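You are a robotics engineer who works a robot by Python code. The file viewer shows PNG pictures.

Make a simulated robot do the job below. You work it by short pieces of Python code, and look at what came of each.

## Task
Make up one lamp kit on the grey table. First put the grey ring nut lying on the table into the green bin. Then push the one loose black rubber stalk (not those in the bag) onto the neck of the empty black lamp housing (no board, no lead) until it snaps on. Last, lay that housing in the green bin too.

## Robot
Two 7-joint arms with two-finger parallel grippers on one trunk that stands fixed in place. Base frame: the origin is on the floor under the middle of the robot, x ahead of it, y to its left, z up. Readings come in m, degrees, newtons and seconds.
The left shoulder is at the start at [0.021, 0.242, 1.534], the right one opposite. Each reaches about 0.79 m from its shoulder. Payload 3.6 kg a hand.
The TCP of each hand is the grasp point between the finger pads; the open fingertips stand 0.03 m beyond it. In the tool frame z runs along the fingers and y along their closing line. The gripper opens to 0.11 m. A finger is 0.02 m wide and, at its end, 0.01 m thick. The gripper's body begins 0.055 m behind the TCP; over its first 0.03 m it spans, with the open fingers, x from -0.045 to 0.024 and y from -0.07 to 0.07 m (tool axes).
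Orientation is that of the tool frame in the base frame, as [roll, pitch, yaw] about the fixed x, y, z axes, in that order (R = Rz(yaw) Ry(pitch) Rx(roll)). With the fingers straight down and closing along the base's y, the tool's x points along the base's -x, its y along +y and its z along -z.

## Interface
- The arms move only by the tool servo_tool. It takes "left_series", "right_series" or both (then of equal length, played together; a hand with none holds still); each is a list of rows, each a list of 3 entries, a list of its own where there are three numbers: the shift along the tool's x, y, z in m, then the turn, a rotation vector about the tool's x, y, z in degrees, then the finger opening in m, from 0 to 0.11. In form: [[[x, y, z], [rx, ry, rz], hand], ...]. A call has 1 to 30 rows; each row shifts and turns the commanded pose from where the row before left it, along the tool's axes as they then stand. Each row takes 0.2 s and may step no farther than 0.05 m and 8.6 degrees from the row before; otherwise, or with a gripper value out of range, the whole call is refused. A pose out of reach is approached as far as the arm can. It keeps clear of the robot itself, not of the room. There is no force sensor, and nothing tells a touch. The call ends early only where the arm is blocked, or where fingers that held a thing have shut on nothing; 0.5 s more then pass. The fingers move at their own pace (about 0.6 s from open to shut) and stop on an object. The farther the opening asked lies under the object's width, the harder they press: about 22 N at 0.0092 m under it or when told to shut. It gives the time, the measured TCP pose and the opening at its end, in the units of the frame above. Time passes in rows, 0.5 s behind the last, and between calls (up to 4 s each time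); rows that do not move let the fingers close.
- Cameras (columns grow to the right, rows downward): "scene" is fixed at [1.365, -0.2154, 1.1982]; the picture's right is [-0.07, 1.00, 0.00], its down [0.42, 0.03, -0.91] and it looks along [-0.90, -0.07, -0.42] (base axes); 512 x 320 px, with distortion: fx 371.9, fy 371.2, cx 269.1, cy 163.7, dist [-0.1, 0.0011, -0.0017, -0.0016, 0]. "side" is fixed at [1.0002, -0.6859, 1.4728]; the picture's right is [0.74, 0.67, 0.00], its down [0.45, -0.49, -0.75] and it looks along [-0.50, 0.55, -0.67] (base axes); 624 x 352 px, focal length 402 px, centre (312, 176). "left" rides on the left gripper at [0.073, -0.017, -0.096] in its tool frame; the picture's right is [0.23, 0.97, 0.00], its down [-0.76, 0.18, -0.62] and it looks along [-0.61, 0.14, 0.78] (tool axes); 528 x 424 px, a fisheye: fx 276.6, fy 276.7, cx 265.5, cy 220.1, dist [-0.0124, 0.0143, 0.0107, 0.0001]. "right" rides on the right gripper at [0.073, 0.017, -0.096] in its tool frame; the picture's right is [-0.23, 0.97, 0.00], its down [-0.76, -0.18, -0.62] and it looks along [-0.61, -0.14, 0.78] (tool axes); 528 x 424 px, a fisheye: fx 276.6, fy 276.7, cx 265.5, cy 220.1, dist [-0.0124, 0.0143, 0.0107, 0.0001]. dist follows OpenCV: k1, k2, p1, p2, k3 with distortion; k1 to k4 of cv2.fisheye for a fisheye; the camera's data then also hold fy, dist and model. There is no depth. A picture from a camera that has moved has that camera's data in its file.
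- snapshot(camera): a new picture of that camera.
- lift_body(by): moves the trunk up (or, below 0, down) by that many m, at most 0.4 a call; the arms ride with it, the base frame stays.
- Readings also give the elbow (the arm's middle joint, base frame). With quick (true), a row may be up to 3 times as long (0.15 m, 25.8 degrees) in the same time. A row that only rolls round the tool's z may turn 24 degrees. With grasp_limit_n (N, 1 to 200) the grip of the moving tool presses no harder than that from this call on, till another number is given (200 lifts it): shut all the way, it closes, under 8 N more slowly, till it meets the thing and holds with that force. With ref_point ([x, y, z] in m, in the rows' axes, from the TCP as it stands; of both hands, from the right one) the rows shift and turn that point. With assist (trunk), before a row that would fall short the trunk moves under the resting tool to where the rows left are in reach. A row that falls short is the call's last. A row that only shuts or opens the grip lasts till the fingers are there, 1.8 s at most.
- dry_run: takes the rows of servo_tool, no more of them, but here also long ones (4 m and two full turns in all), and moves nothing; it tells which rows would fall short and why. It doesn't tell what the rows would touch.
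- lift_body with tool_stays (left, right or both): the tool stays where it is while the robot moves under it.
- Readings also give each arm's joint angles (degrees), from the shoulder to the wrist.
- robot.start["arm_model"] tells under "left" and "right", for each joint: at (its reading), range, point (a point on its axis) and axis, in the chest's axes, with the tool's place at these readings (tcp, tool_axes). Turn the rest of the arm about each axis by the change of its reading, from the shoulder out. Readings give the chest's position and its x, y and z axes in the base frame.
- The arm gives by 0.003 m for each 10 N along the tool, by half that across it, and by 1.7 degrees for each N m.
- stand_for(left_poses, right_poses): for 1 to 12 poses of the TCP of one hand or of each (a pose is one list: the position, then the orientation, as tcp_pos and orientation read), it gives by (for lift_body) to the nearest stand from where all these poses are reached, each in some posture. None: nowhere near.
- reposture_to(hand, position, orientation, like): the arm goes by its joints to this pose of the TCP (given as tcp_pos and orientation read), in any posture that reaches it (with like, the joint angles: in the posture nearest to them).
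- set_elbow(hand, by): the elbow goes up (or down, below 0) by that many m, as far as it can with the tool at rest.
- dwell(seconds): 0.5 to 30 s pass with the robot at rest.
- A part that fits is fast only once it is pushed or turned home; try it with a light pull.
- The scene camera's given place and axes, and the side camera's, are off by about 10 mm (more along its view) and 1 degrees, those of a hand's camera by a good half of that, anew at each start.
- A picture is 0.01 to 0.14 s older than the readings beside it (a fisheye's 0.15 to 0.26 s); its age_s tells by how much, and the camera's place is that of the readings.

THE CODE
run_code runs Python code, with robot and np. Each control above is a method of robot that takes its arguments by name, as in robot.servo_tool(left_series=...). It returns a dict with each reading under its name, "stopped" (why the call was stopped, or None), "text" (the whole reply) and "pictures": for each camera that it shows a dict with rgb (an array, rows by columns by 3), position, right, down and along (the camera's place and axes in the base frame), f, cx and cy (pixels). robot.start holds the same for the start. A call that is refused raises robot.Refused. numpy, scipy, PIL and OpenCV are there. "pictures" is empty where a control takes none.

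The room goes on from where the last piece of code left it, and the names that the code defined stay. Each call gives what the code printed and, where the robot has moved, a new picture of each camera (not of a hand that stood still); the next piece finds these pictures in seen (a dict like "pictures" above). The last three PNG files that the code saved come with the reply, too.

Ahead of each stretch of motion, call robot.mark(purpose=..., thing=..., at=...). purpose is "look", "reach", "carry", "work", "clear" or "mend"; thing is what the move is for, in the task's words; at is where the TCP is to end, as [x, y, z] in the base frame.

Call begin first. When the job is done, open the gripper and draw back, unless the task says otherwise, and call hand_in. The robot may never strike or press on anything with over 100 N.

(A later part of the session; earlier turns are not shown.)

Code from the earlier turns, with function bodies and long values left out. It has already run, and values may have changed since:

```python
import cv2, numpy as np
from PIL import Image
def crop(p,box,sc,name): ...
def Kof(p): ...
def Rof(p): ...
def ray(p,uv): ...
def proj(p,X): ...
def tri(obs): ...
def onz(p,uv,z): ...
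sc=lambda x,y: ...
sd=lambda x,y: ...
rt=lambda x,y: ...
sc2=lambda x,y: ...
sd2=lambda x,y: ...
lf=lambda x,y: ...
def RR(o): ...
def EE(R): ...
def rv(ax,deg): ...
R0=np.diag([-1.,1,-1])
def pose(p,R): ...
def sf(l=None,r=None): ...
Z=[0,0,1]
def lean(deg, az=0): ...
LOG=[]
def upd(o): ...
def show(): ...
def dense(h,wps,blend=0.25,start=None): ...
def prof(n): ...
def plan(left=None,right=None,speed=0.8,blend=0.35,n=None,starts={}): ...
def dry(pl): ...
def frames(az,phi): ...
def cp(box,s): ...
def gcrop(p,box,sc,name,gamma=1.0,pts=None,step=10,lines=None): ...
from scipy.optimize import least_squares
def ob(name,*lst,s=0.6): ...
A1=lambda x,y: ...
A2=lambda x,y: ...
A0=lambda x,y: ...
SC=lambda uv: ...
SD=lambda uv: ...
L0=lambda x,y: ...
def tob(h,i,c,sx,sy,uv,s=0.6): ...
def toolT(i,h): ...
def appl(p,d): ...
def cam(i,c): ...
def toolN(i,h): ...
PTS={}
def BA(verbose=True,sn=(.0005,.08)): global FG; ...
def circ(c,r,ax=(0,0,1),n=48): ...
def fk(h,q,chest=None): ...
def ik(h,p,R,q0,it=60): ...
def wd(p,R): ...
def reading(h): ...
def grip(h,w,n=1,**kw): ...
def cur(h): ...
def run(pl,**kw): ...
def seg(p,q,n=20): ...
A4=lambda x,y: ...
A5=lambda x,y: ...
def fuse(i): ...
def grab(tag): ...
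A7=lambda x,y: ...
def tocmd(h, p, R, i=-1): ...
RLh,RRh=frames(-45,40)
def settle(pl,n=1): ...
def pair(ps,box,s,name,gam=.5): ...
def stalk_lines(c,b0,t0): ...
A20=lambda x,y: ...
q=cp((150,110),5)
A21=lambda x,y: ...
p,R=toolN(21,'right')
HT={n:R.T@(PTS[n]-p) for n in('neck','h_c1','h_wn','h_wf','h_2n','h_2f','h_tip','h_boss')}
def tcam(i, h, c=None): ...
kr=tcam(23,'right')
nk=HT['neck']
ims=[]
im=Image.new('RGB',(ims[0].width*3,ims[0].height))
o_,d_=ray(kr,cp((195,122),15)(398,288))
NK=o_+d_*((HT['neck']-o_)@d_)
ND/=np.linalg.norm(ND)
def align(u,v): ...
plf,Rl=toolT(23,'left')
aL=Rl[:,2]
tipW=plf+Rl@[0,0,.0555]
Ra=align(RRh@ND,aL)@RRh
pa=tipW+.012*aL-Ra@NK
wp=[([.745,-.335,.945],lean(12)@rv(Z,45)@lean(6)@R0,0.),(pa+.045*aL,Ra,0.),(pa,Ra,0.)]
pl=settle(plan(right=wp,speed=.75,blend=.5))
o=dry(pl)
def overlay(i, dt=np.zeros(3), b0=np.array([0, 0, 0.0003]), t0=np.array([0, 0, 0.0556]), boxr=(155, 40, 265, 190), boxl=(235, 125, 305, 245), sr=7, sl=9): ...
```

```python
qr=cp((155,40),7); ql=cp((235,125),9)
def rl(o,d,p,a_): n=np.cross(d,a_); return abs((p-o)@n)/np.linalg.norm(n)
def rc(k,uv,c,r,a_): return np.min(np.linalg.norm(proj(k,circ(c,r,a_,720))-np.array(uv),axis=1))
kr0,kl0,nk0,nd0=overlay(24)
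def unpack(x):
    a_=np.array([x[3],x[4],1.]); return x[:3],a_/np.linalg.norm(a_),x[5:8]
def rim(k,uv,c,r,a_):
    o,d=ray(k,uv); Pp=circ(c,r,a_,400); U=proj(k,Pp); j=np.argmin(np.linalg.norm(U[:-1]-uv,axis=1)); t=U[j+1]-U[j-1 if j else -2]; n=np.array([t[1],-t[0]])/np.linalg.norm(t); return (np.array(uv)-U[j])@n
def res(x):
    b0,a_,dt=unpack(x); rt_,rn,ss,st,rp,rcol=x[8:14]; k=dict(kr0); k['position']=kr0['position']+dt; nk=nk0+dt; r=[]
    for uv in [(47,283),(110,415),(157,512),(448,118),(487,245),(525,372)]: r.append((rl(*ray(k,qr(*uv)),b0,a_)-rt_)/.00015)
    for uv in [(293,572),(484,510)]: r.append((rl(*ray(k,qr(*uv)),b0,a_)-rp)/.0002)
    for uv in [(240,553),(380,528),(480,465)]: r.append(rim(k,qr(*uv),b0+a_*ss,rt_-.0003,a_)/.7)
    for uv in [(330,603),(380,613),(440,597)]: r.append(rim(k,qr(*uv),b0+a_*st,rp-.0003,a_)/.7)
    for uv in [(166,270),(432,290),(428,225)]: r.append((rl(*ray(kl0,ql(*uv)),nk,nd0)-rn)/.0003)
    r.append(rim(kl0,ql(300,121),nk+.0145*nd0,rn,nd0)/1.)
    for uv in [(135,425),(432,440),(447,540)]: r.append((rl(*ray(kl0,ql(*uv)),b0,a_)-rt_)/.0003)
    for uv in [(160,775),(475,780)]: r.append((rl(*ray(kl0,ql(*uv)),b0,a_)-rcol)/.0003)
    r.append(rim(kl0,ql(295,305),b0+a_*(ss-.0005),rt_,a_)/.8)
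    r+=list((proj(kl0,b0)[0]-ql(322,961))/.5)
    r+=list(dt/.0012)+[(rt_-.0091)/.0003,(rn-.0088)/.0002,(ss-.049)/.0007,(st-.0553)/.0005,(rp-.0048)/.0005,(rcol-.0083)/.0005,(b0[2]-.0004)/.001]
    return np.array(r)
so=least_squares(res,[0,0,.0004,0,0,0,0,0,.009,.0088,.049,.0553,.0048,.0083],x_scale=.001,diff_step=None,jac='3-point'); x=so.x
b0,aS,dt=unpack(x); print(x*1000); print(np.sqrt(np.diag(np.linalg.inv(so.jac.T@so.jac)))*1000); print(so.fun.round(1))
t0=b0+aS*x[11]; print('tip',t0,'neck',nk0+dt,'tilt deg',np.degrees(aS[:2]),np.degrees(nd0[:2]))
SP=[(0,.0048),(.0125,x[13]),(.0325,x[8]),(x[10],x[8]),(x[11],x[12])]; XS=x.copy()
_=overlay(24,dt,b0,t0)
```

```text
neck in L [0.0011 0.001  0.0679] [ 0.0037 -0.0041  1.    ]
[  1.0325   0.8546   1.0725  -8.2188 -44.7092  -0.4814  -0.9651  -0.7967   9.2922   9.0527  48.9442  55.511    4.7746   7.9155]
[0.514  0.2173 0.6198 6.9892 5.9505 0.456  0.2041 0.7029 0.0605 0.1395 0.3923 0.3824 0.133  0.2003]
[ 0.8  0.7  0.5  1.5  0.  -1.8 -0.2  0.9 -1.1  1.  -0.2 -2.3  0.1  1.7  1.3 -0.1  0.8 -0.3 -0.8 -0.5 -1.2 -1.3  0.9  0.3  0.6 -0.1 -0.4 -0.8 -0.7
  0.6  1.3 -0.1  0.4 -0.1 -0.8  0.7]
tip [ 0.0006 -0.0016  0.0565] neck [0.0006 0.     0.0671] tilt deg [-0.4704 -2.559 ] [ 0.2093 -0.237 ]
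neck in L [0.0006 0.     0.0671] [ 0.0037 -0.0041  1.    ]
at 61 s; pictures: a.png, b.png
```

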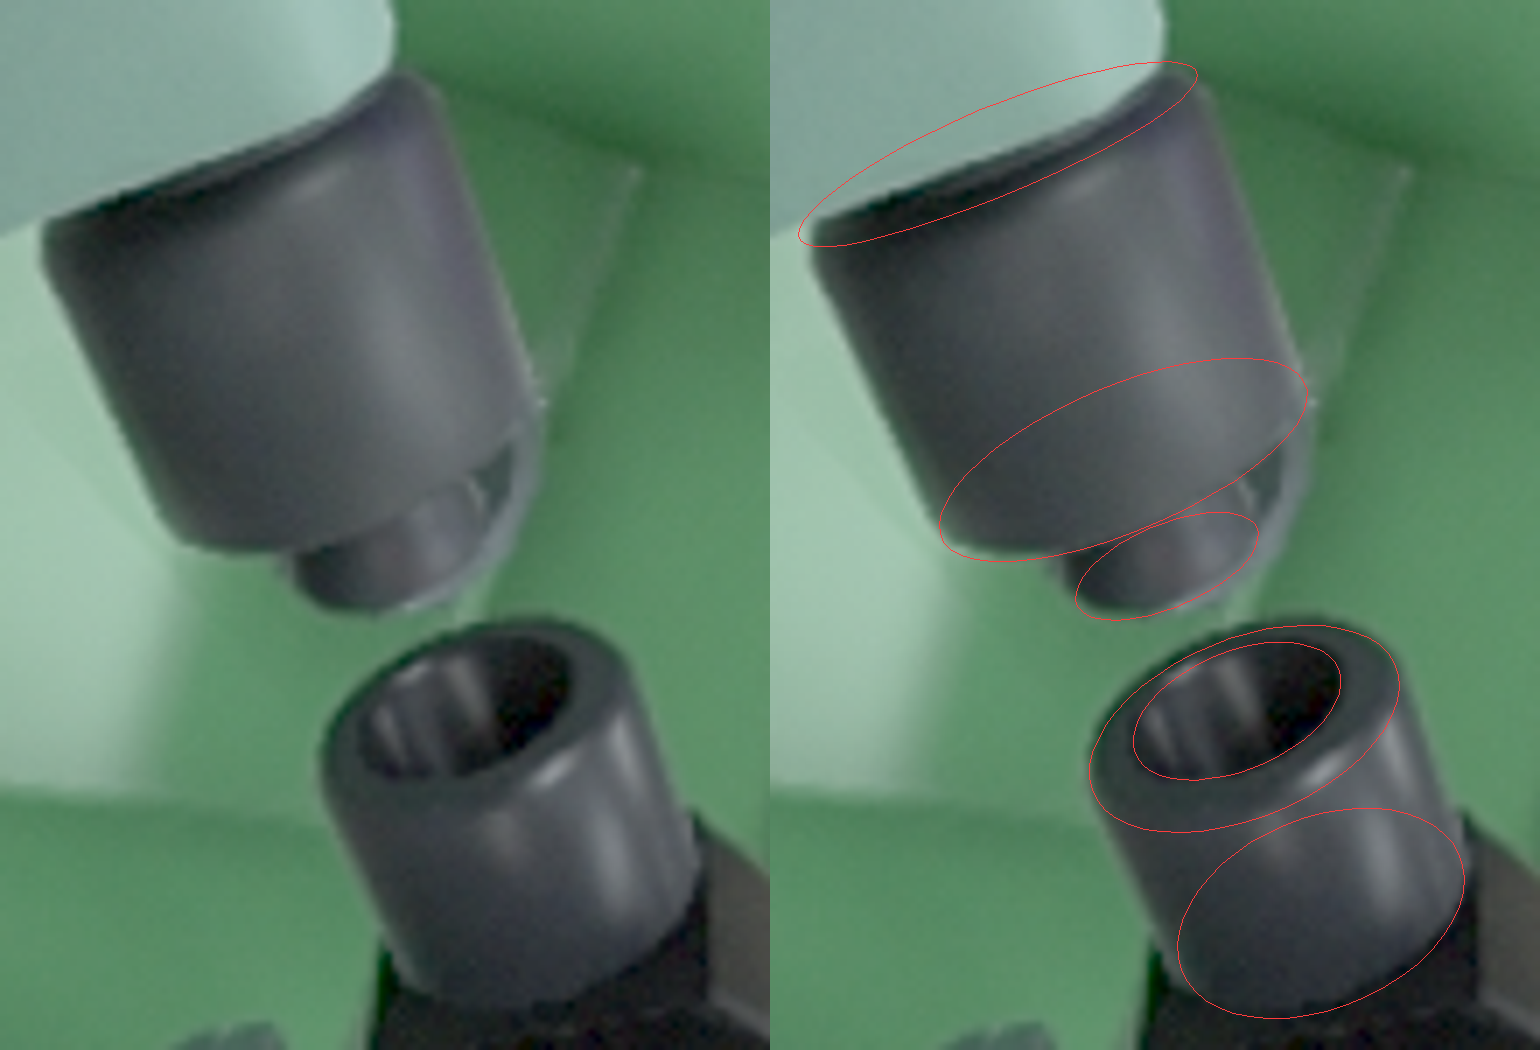

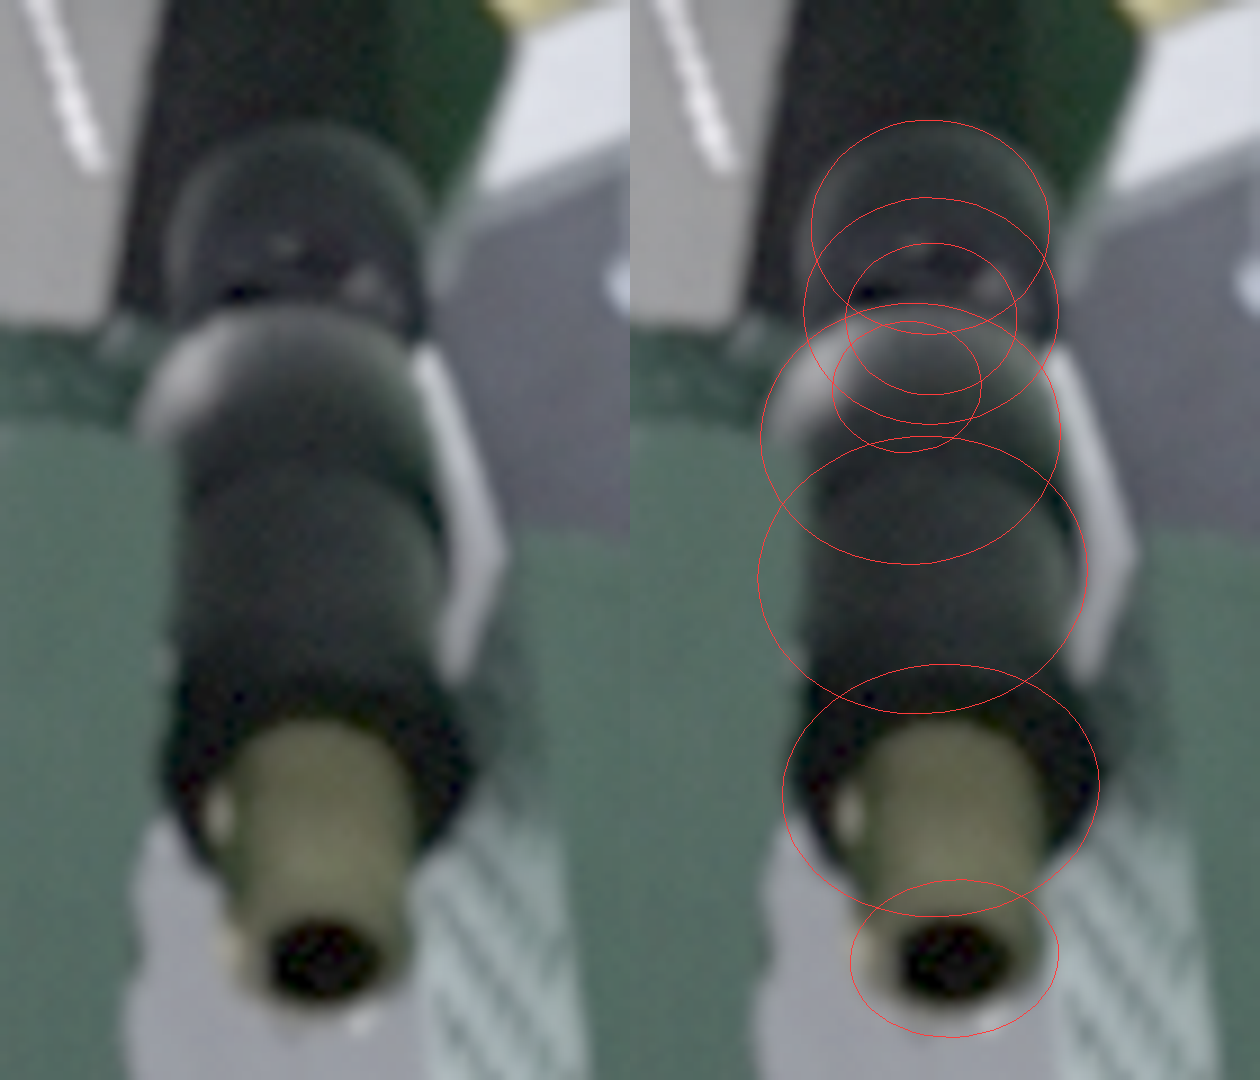

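```python
nk=nk0+dt
Q=align(aS,nd0); p,R=cur('left')
newp=p+R@((nk-.002*nd0)-Q@t0); newR=R@Q; PUSH=R@nd0
robot.mark(purpose='work',thing='black rubber stalk onto the neck of the housing',at=[float(v) for v in newp+.009*PUSH])
run(settle(plan(left=[(newp,newR,0.)],n=3))); g=grab('at mouth')
kr0,kl0,nk0,nd0=overlay(25,dt,b0,t0)
```

```text
CMD left [ 0.7023 -0.1222  0.9759] [ -92.89   39.99 -135.89] FK [ 0.7021 -0.1201  0.9768]
time_s: 62.4
left_tcp_pos: [0.7021, -0.1209, 0.9763]
left_orientation: [-93.1, 39.8, -135.8]
left_opening: 0.0172
left_joint angles: [92.3, -11.7, -32.7, 97.0, 39.7, -73.8, 85.1]
left_elbow: [0.4809, 0.1659, 0.7549]
right_tcp_pos: [0.7592, -0.1946, 0.9867]
right_orientation: [139.3, 11.4, 125.8]
right_opening: 0.0511
right_joint angles: [143.1, 36.4, -76.7, 77.4, 116.2, -95.4, 122.5]
right_elbow: [0.4492, -0.4052, 0.9835]
left joints allow a turn about the tool's z of: [360.0, -100.0]
trunk travel left (down, up): [0.0, 0.763]
chest position: [0.1873, -0.0, 0.887]
chest axes: [[0.8558, 0.0001, -0.5173], [0.0, 1.0, 0.0002], [0.5173, -0.0002, 0.8558]]
shot 25 at mouth
left [ 0.702  -0.12    0.9765] [ -92.93   39.74 -135.81]
right [ 0.7598 -0.1939  0.9859] [139.12  11.37 125.86]
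fused left [ 0.7021 -0.1203  0.9766] [ -93.     39.77 -135.8 ]
fused right [ 0.7594 -0.1938  0.9869] [139.17  11.39 125.84]
neck in L [ 0.001  -0.002   0.0586] [-0.0096 -0.0482  0.9988]
at 62 s; pictures: scene, left, side, a.png, b.png
```

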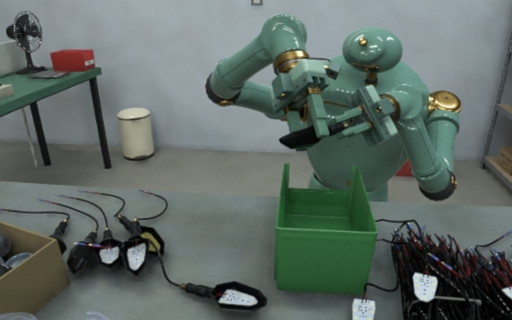

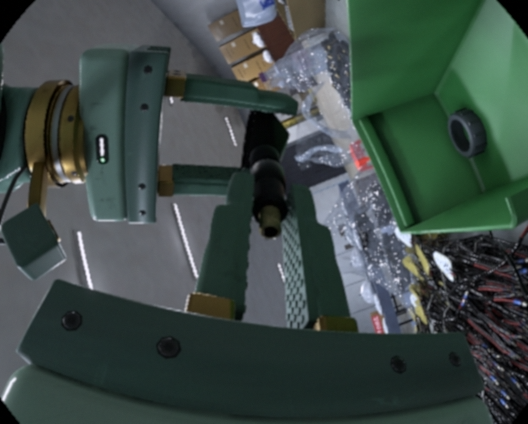

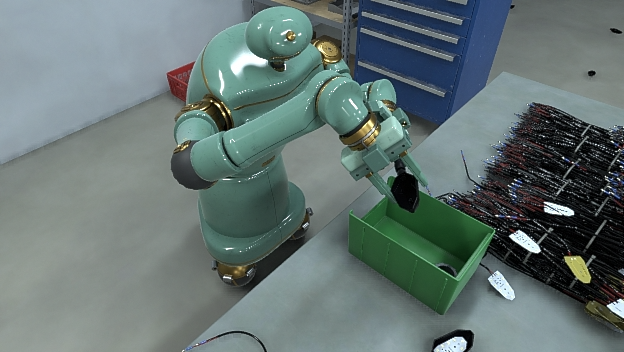

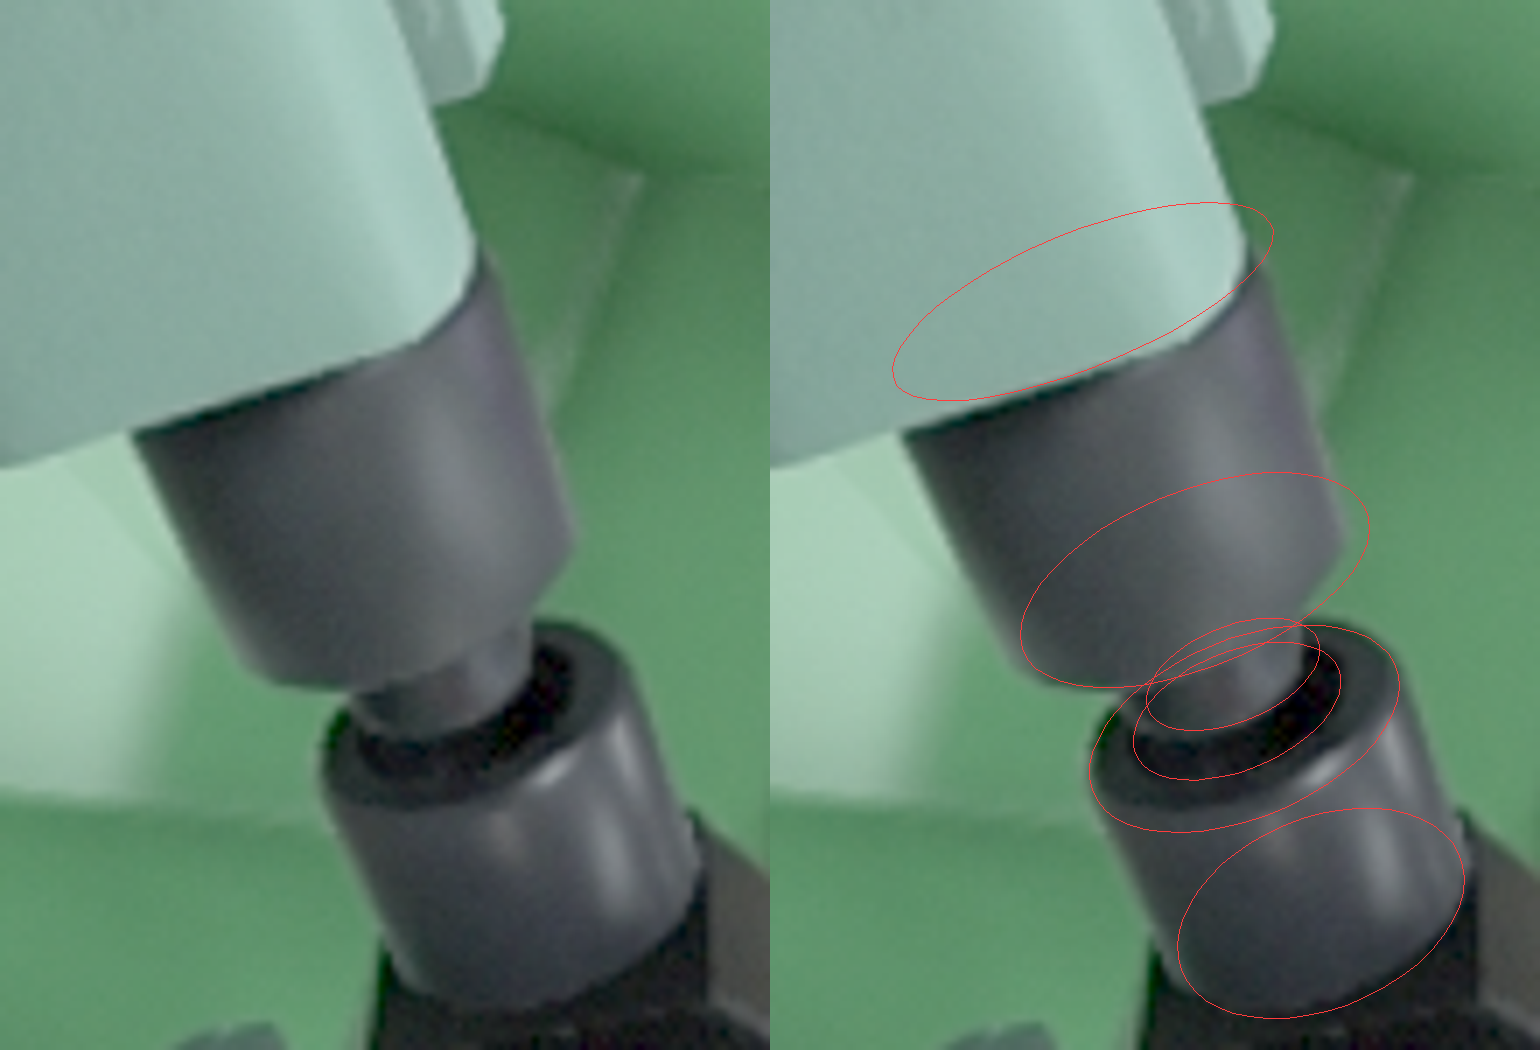

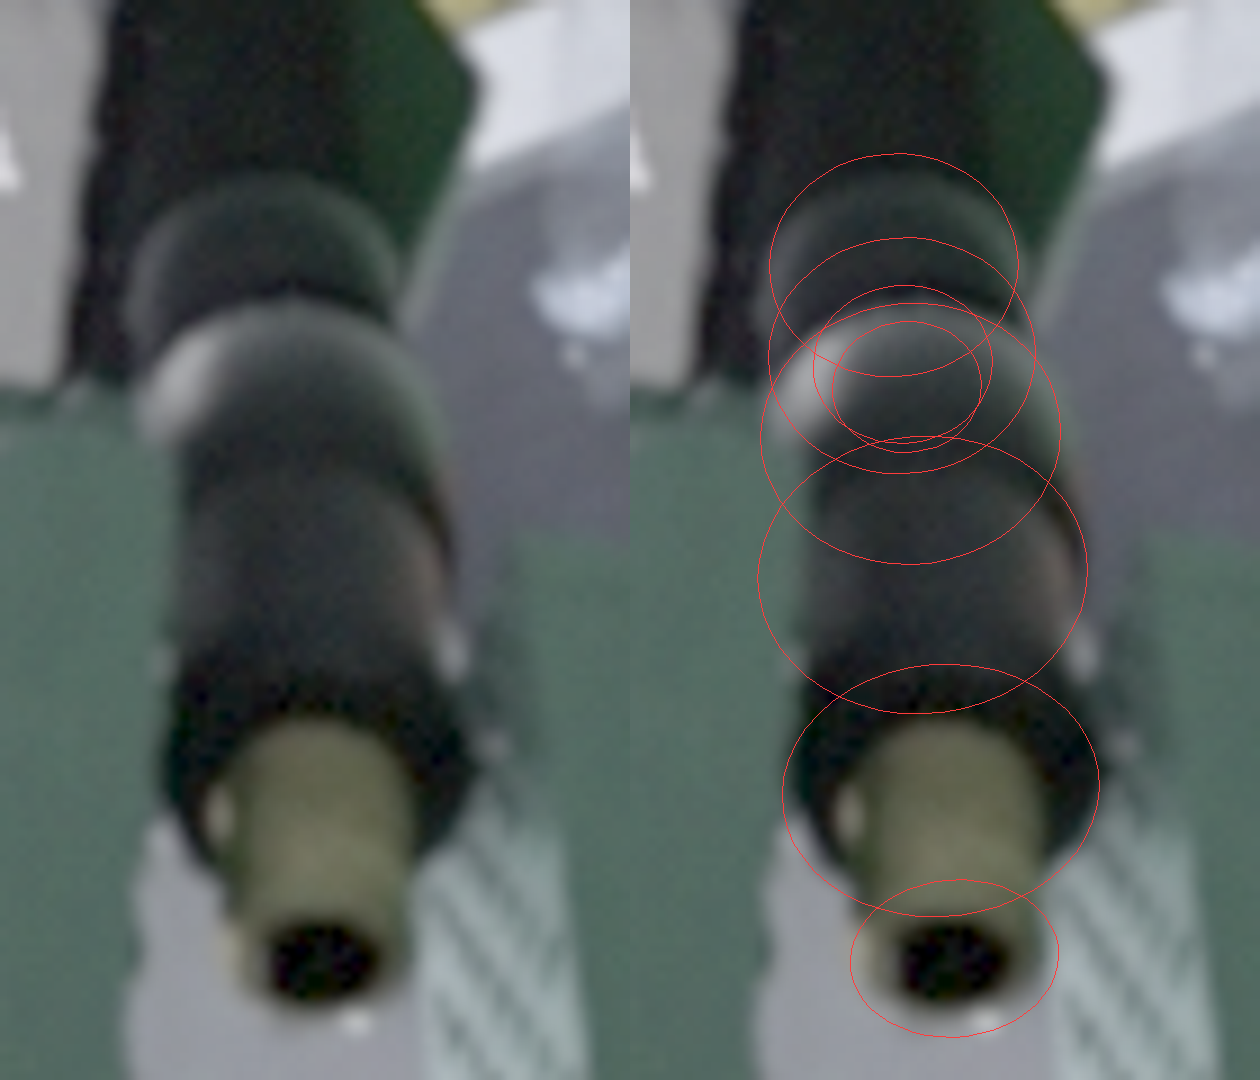

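```python
def fitdt(i,thick,plug,shr,plr,neck,top):
    kr0,kl0,nk0,nd0=overlay(i); rt_,rn,ss,st,rp,rcol=XS[8:14]
    def res(dt):
        k=dict(kr0); k['position']=kr0['position']+dt; nk=nk0+dt; r=[]
        for uv in thick: r.append((rl(*ray(k,qr(*uv)),b0,aS)-rt_)/.00015)
        for uv in plug: r.append((rl(*ray(k,qr(*uv)),b0,aS)-rp)/.0002)
        for uv in shr: r.append(rim(k,qr(*uv),b0+aS*ss,rt_-.0003,aS)/.7)
        for uv in plr: r.append(rim(k,qr(*uv),b0+aS*st,rp-.0003,aS)/.7)
        for uv in neck: r.append((rl(*ray(kl0,ql(*uv)),nk,nd0)-rn)/.0002)
        r.append(rim(kl0,ql(*top),nk+.0145*nd0,rn,nd0)/1.)
        return np.array(r+list(dt/.0015))
    so=least_squares(res,np.zeros(3),x_scale=.001,jac='3-point'); print(so.x,so.fun.round(1)); return so.x
dt=fitdt(25,[(140,455),(195,575),(240,665),(505,315),(540,420),(572,520)],[(354,705),(531,650)],[(300,689),(420,668),(510,620)],[(400,738),(450,735),(500,707)],[(127,310),(397,290)],(268,172))
_,_,nk,nd=overlay(25,dt,b0,t0); e=nk-t0; gap=e@nd; lat=e-gap*nd; print('gap',gap,'lat',lat)
```

```text
neck in L [ 0.0015 -0.0011  0.0594] [-0.0096 -0.0482  0.9988]
[-0.0016 -0.001  -0.0011] [-1.4 -0.5 -0.7 -0.6 -0.8 -1.5  0.1  0.3 -0.7 -1.  -0.9  0.6  1.3  1.   0.9  1.4 -0.5 -1.1 -0.7 -0.7]
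neck in L [-0.0001 -0.0021  0.0583] [-0.0096 -0.0482  0.9988]
gap 0.0018160733676787363 lat [-0.0006 -0.0004 -0.    ]
at 62 s; pictures: a.png, b.png
```

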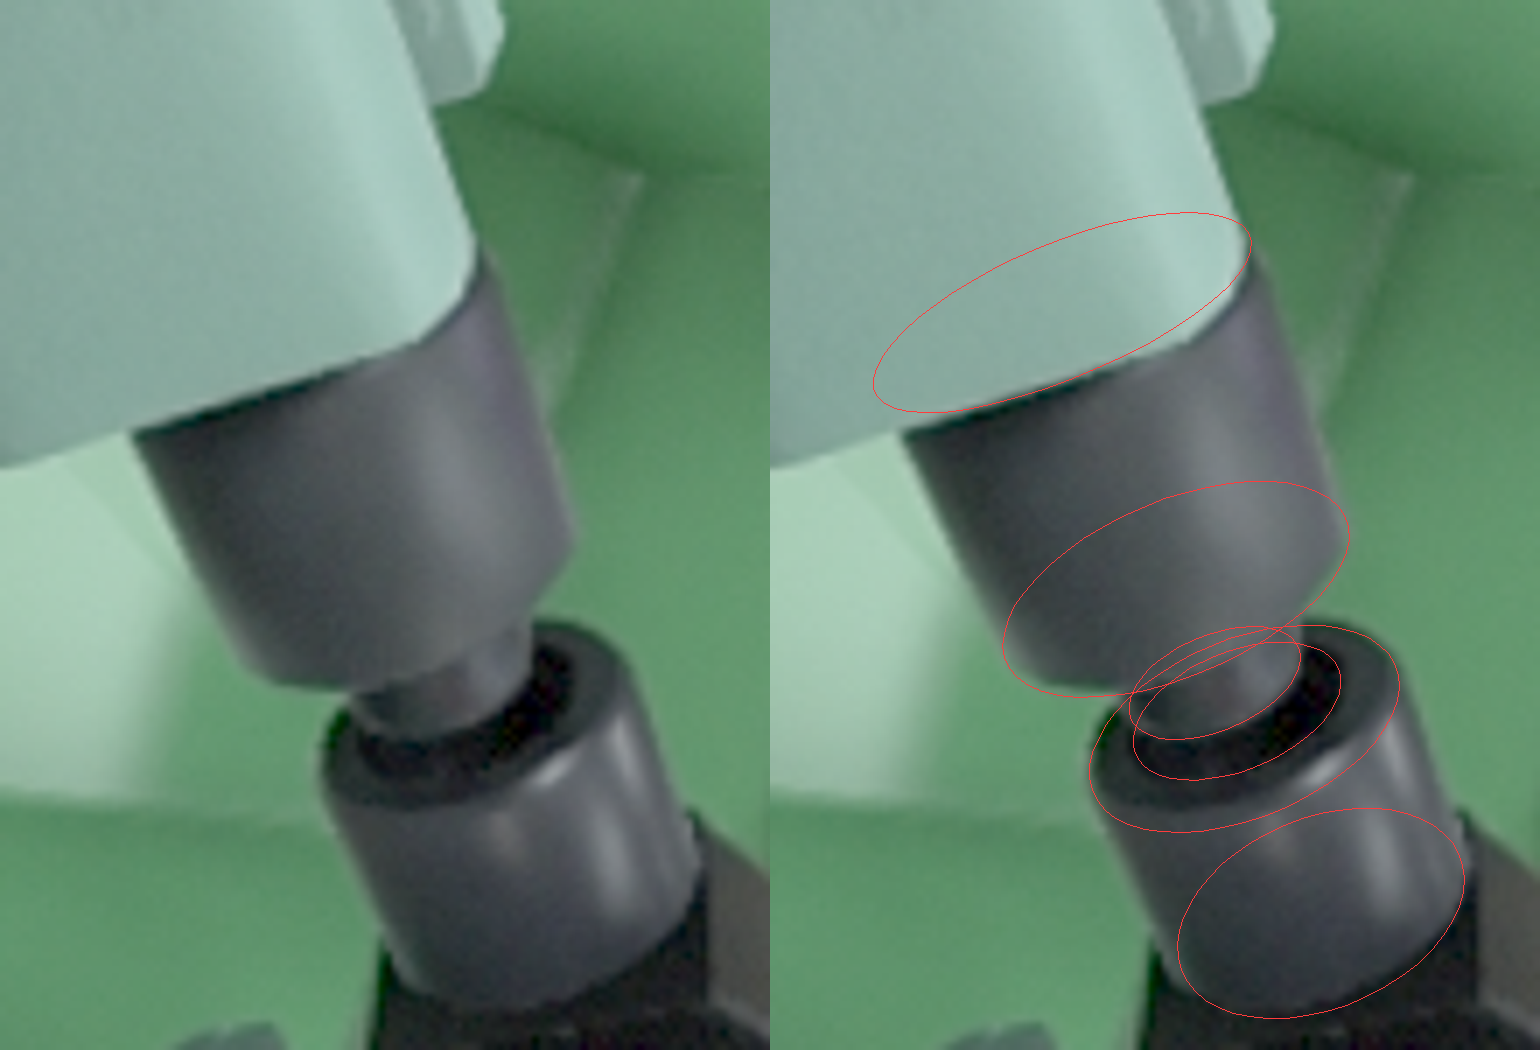

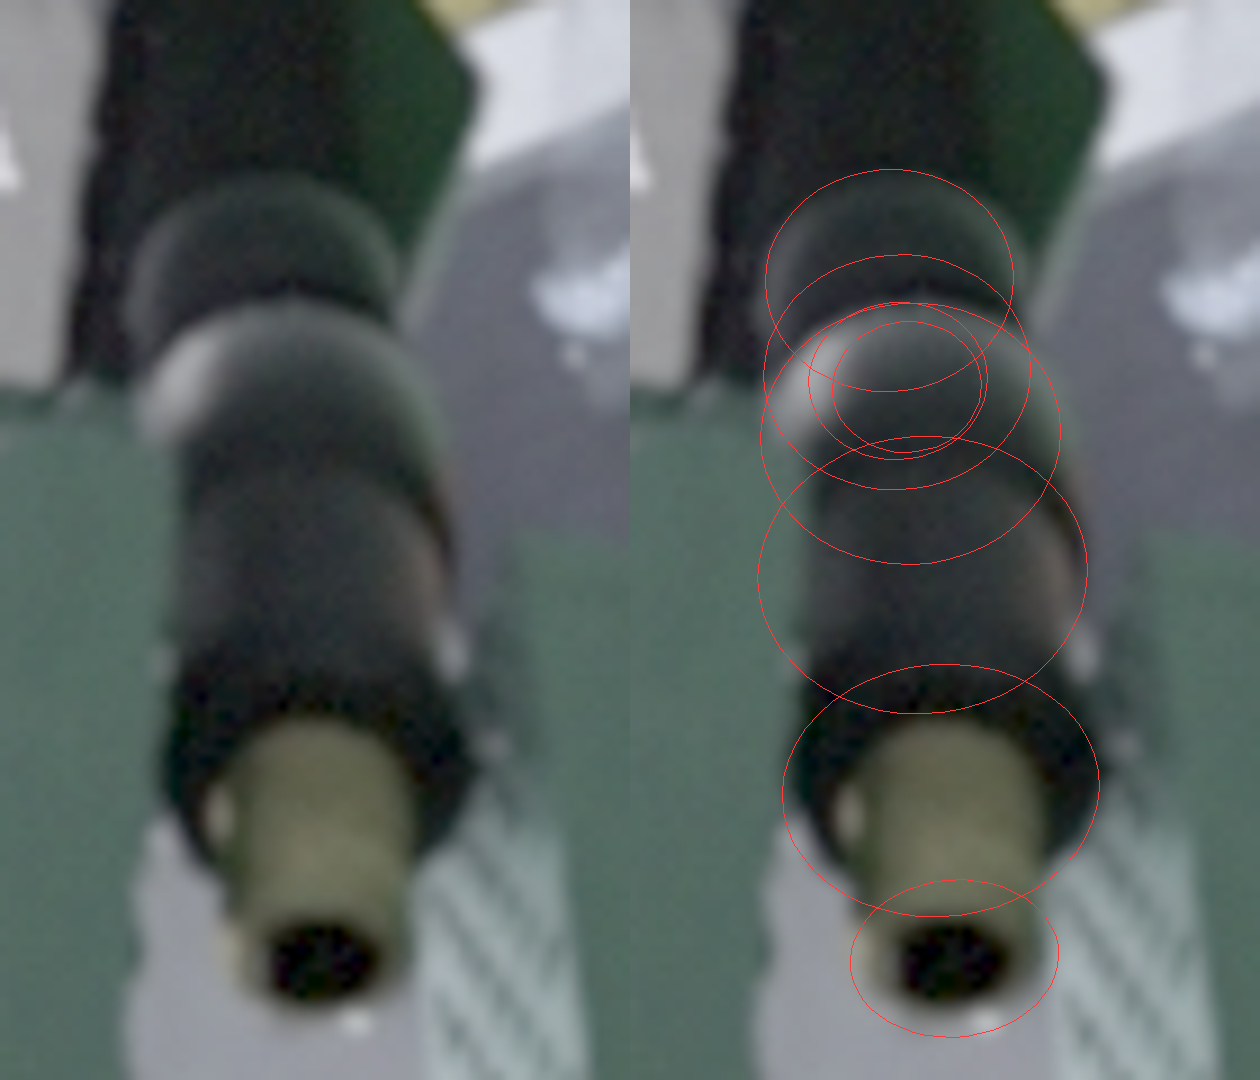

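```python
def lrows(ds): return {'left_series':[[[float(v) for v in d],[0,0,0],0.] for d in ds]}
run(settle(lrows([lat+.001*nd]+[.0025*nd]*3))); g=grab('plug in')
def views(idx):
    pair([LOG[i]['right'] for i in idx],(165,70,315,295),4 if len(idx)<3 else 3,'a.png'); pair([LOG[i]['left'] for i in idx],(230,95,310,245),7,'b.png')
    pair([LOG[idx[-1]]['right']],(175,95,265,190),10,'c.png')
views([-2,-1])
```

```text
CMD left [ 0.7085 -0.128   0.9766] [ -92.89   39.99 -135.89] FK [ 0.7067 -0.1263  0.9775]
time_s: 63.4
left_tcp_pos: [0.7073, -0.1261, 0.9766]
left_orientation: [-92.4, 39.7, -135.8]
left_opening: 0.0172
left_joint angles: [94.9, -9.3, -36.1, 95.0, 39.6, -70.1, 87.9]
left_elbow: [0.4878, 0.174, 0.7639]
right_tcp_pos: [0.7589, -0.1945, 0.9867]
right_orientation: [139.3, 11.3, 125.8]
right_opening: 0.0511
right_joint angles: [143.0, 36.5, -76.7, 77.3, 116.2, -95.4, 122.4]
right_elbow: [0.4492, -0.4052, 0.9835]
left joints allow a turn about the tool's z of: [360.0, -100.0]
trunk travel left (down, up): [0.0, 0.763]
chest position: [0.1872, 0.0001, 0.8871]
chest axes: [[0.8559, 0.0, -0.5172], [0.0, 1.0, 0.0001], [0.5172, -0.0001, 0.8559]]
shot 26 plug in
left [ 0.7068 -0.1269  0.9776] [ -92.49   39.71 -135.68]
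right [ 0.7607 -0.1948  0.9862] [139.17  11.31 125.76]
fused left [ 0.7069 -0.1264  0.9772] [ -92.45   39.72 -135.71]
fused right [ 0.7598 -0.1945  0.9868] [139.21  11.31 125.78]
at 63 s; pictures: scene, left, side, a.png, b.png, c.png
```

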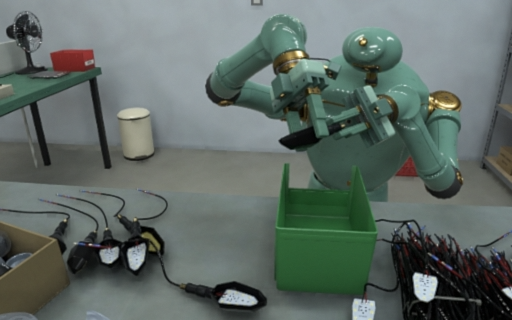

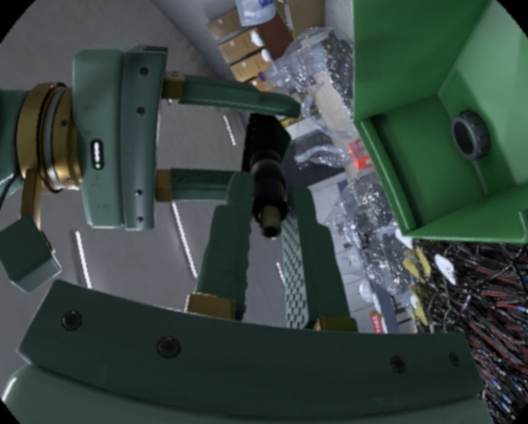

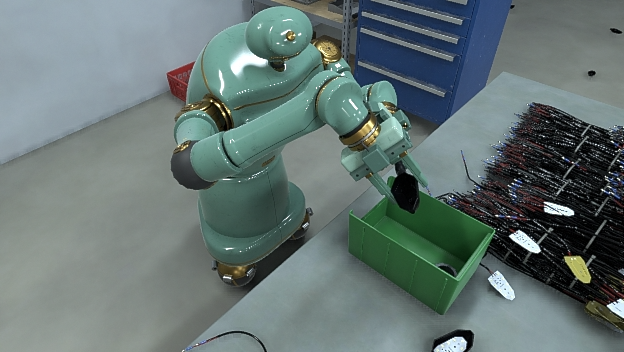

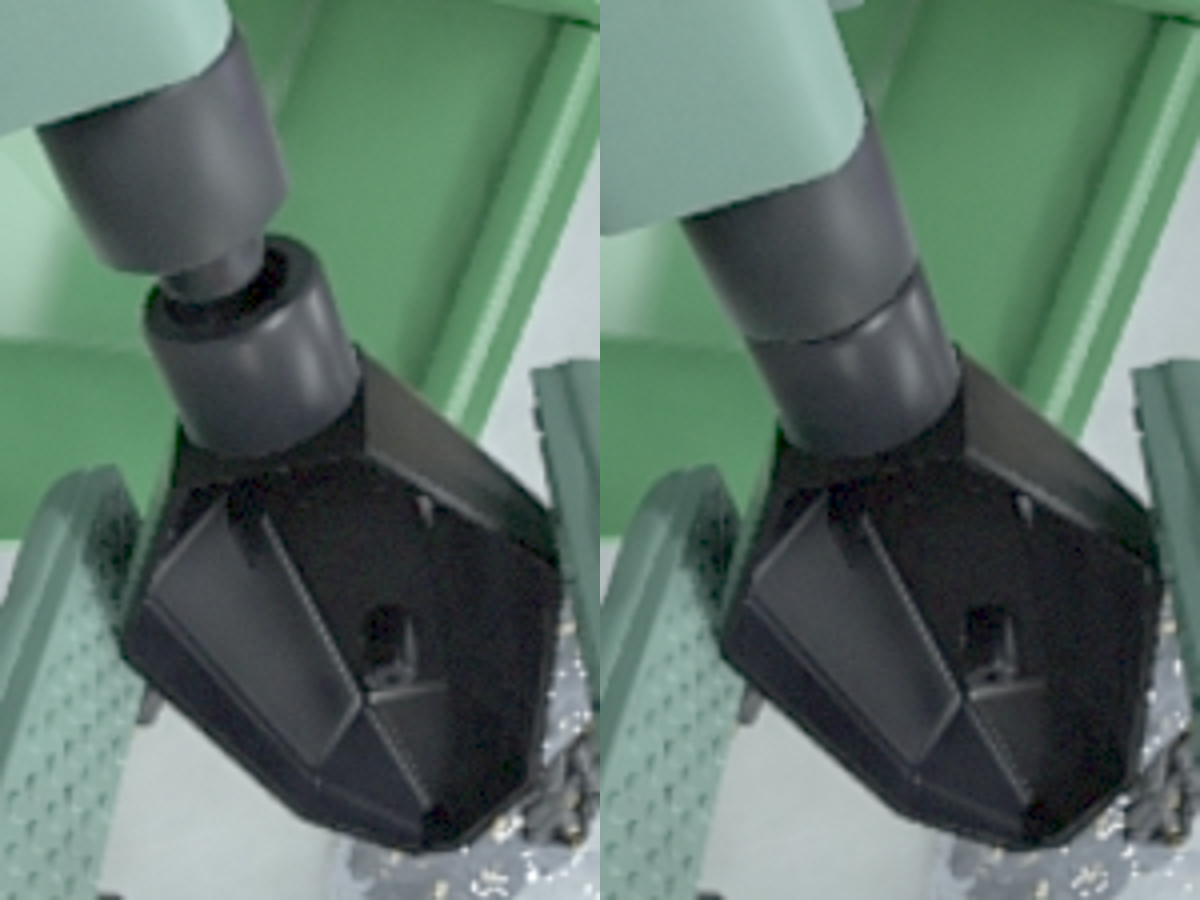

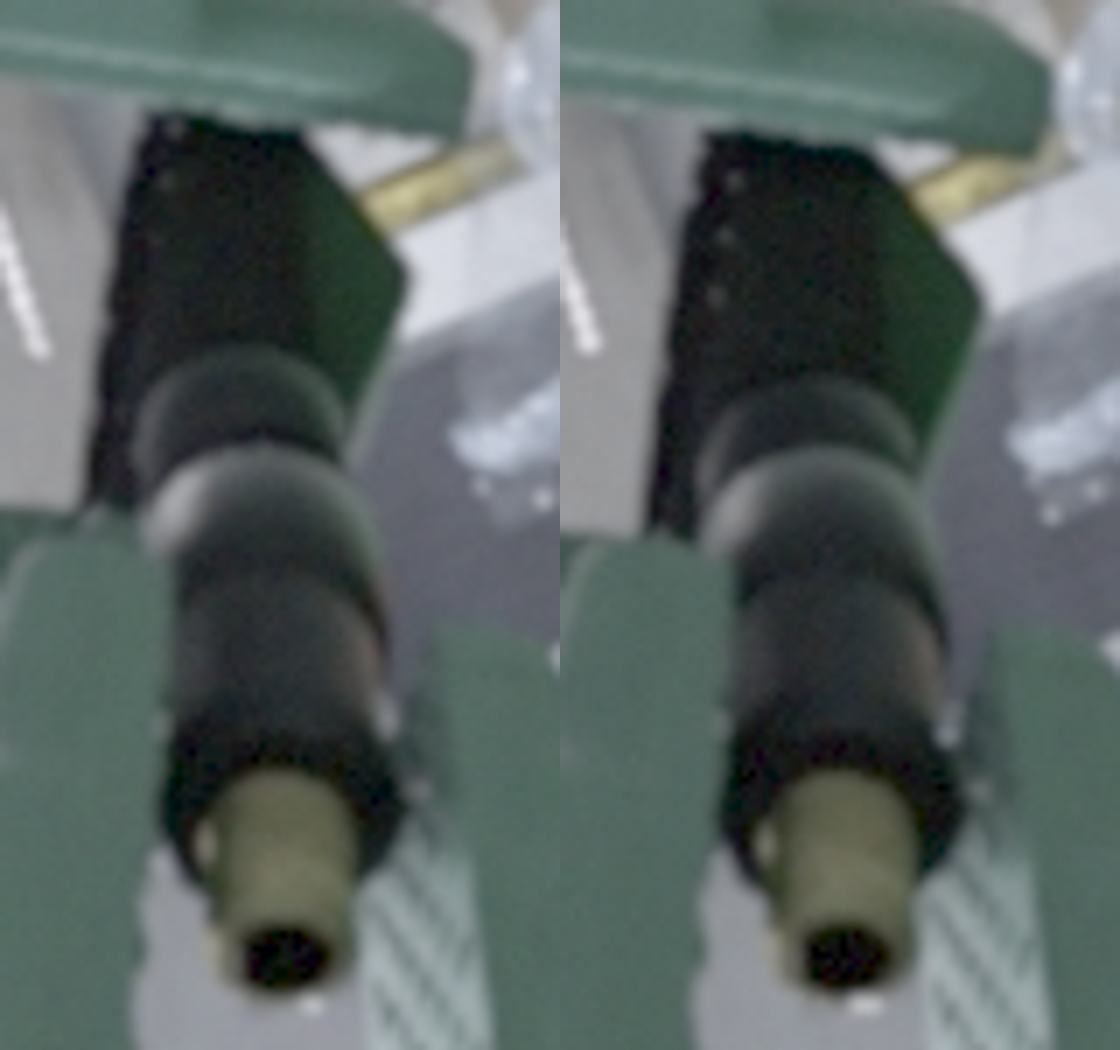

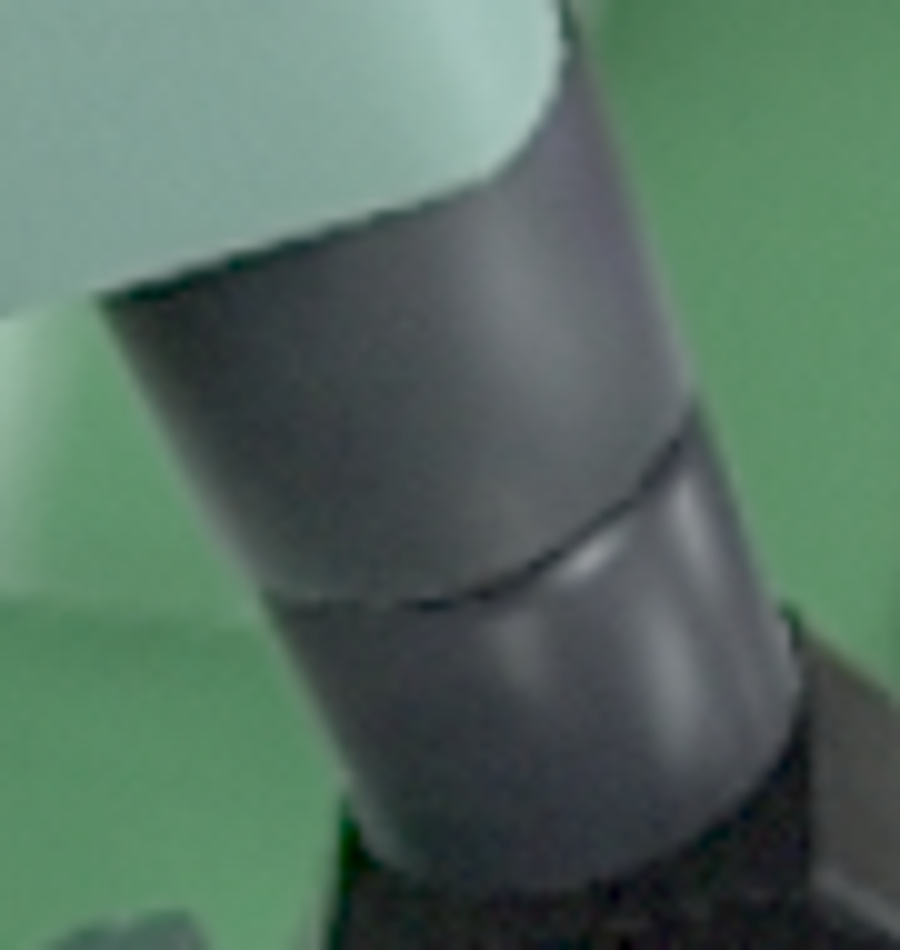

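```python
run(settle(lrows([.002*nd]*4))); g=grab('pressed 8')
views([-2,-1])
def rel(i):
    plf,Rl=toolN(i,'left'); pr,Rr=toolN(i,'right'); a_=PUSH
    return 'neck in L',Rl.T@(pr+Rr@NK-plf),'left lag',round((LOG[i]['CMD']['left'][0]-plf)@a_*1000,1),'right give',round((pr-LOG[i]['CMD']['right'][0])@a_*1000,1)
for i in(25,26,27): print(rel(i))
```

```text
CMD left [ 0.7141 -0.1337  0.9767] [ -92.89   39.99 -135.89] FK [ 0.71   -0.1293  0.9777]
time_s: 64.6
left_tcp_pos: [0.7086, -0.1308, 0.9771]
left_orientation: [-92.7, 39.7, -135.9]
left_opening: 0.0172
left_joint angles: [95.4, -9.6, -36.1, 93.7, 39.8, -69.3, 87.3]
left_elbow: [0.4856, 0.1744, 0.7665]
right_tcp_pos: [0.7606, -0.1966, 0.987]
right_orientation: [139.1, 11.6, 125.3]
right_opening: 0.0511
right_joint angles: [143.0, 36.5, -76.8, 77.0, 115.7, -95.4, 122.3]
right_elbow: [0.4492, -0.4052, 0.9835]
left joints allow a turn about the tool's z of: [360.0, -100.0]
trunk travel left (down, up): [0.0, 0.763]
chest position: [0.1873, 0.0001, 0.887]
chest axes: [[0.8558, 0.0001, -0.5173], [0.0, 1.0, 0.0001], [0.5173, -0.0001, 0.8558]]
shot 27 pressed 8
left [ 0.7099 -0.1298  0.9779] [ -92.54   39.67 -135.87]
right [ 0.7618 -0.1987  0.9865] [139.25  11.75 125.24]
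fused left [ 0.7095 -0.13    0.9776] [ -92.63   39.69 -135.93]
fused right [ 0.7614 -0.1974  0.9869] [139.16  11.68 125.28]
('neck in L', array([ 0.0015, -0.0011,  0.0594]), 'left lag', np.float64(1.5), 'right give', np.float64(0.4))
('neck in L', array([0.0017, 0.0007, 0.0524]), 'left lag', np.float64(2.2), 'right give', np.float64(1.2))
('neck in L', array([0.0017, 0.0011, 0.0515]), 'left lag', np.float64(5.9), 'right give', np.float64(4.4))
at 65 s; pictures: scene, right, left, side, a.png, b.png, c.png
```

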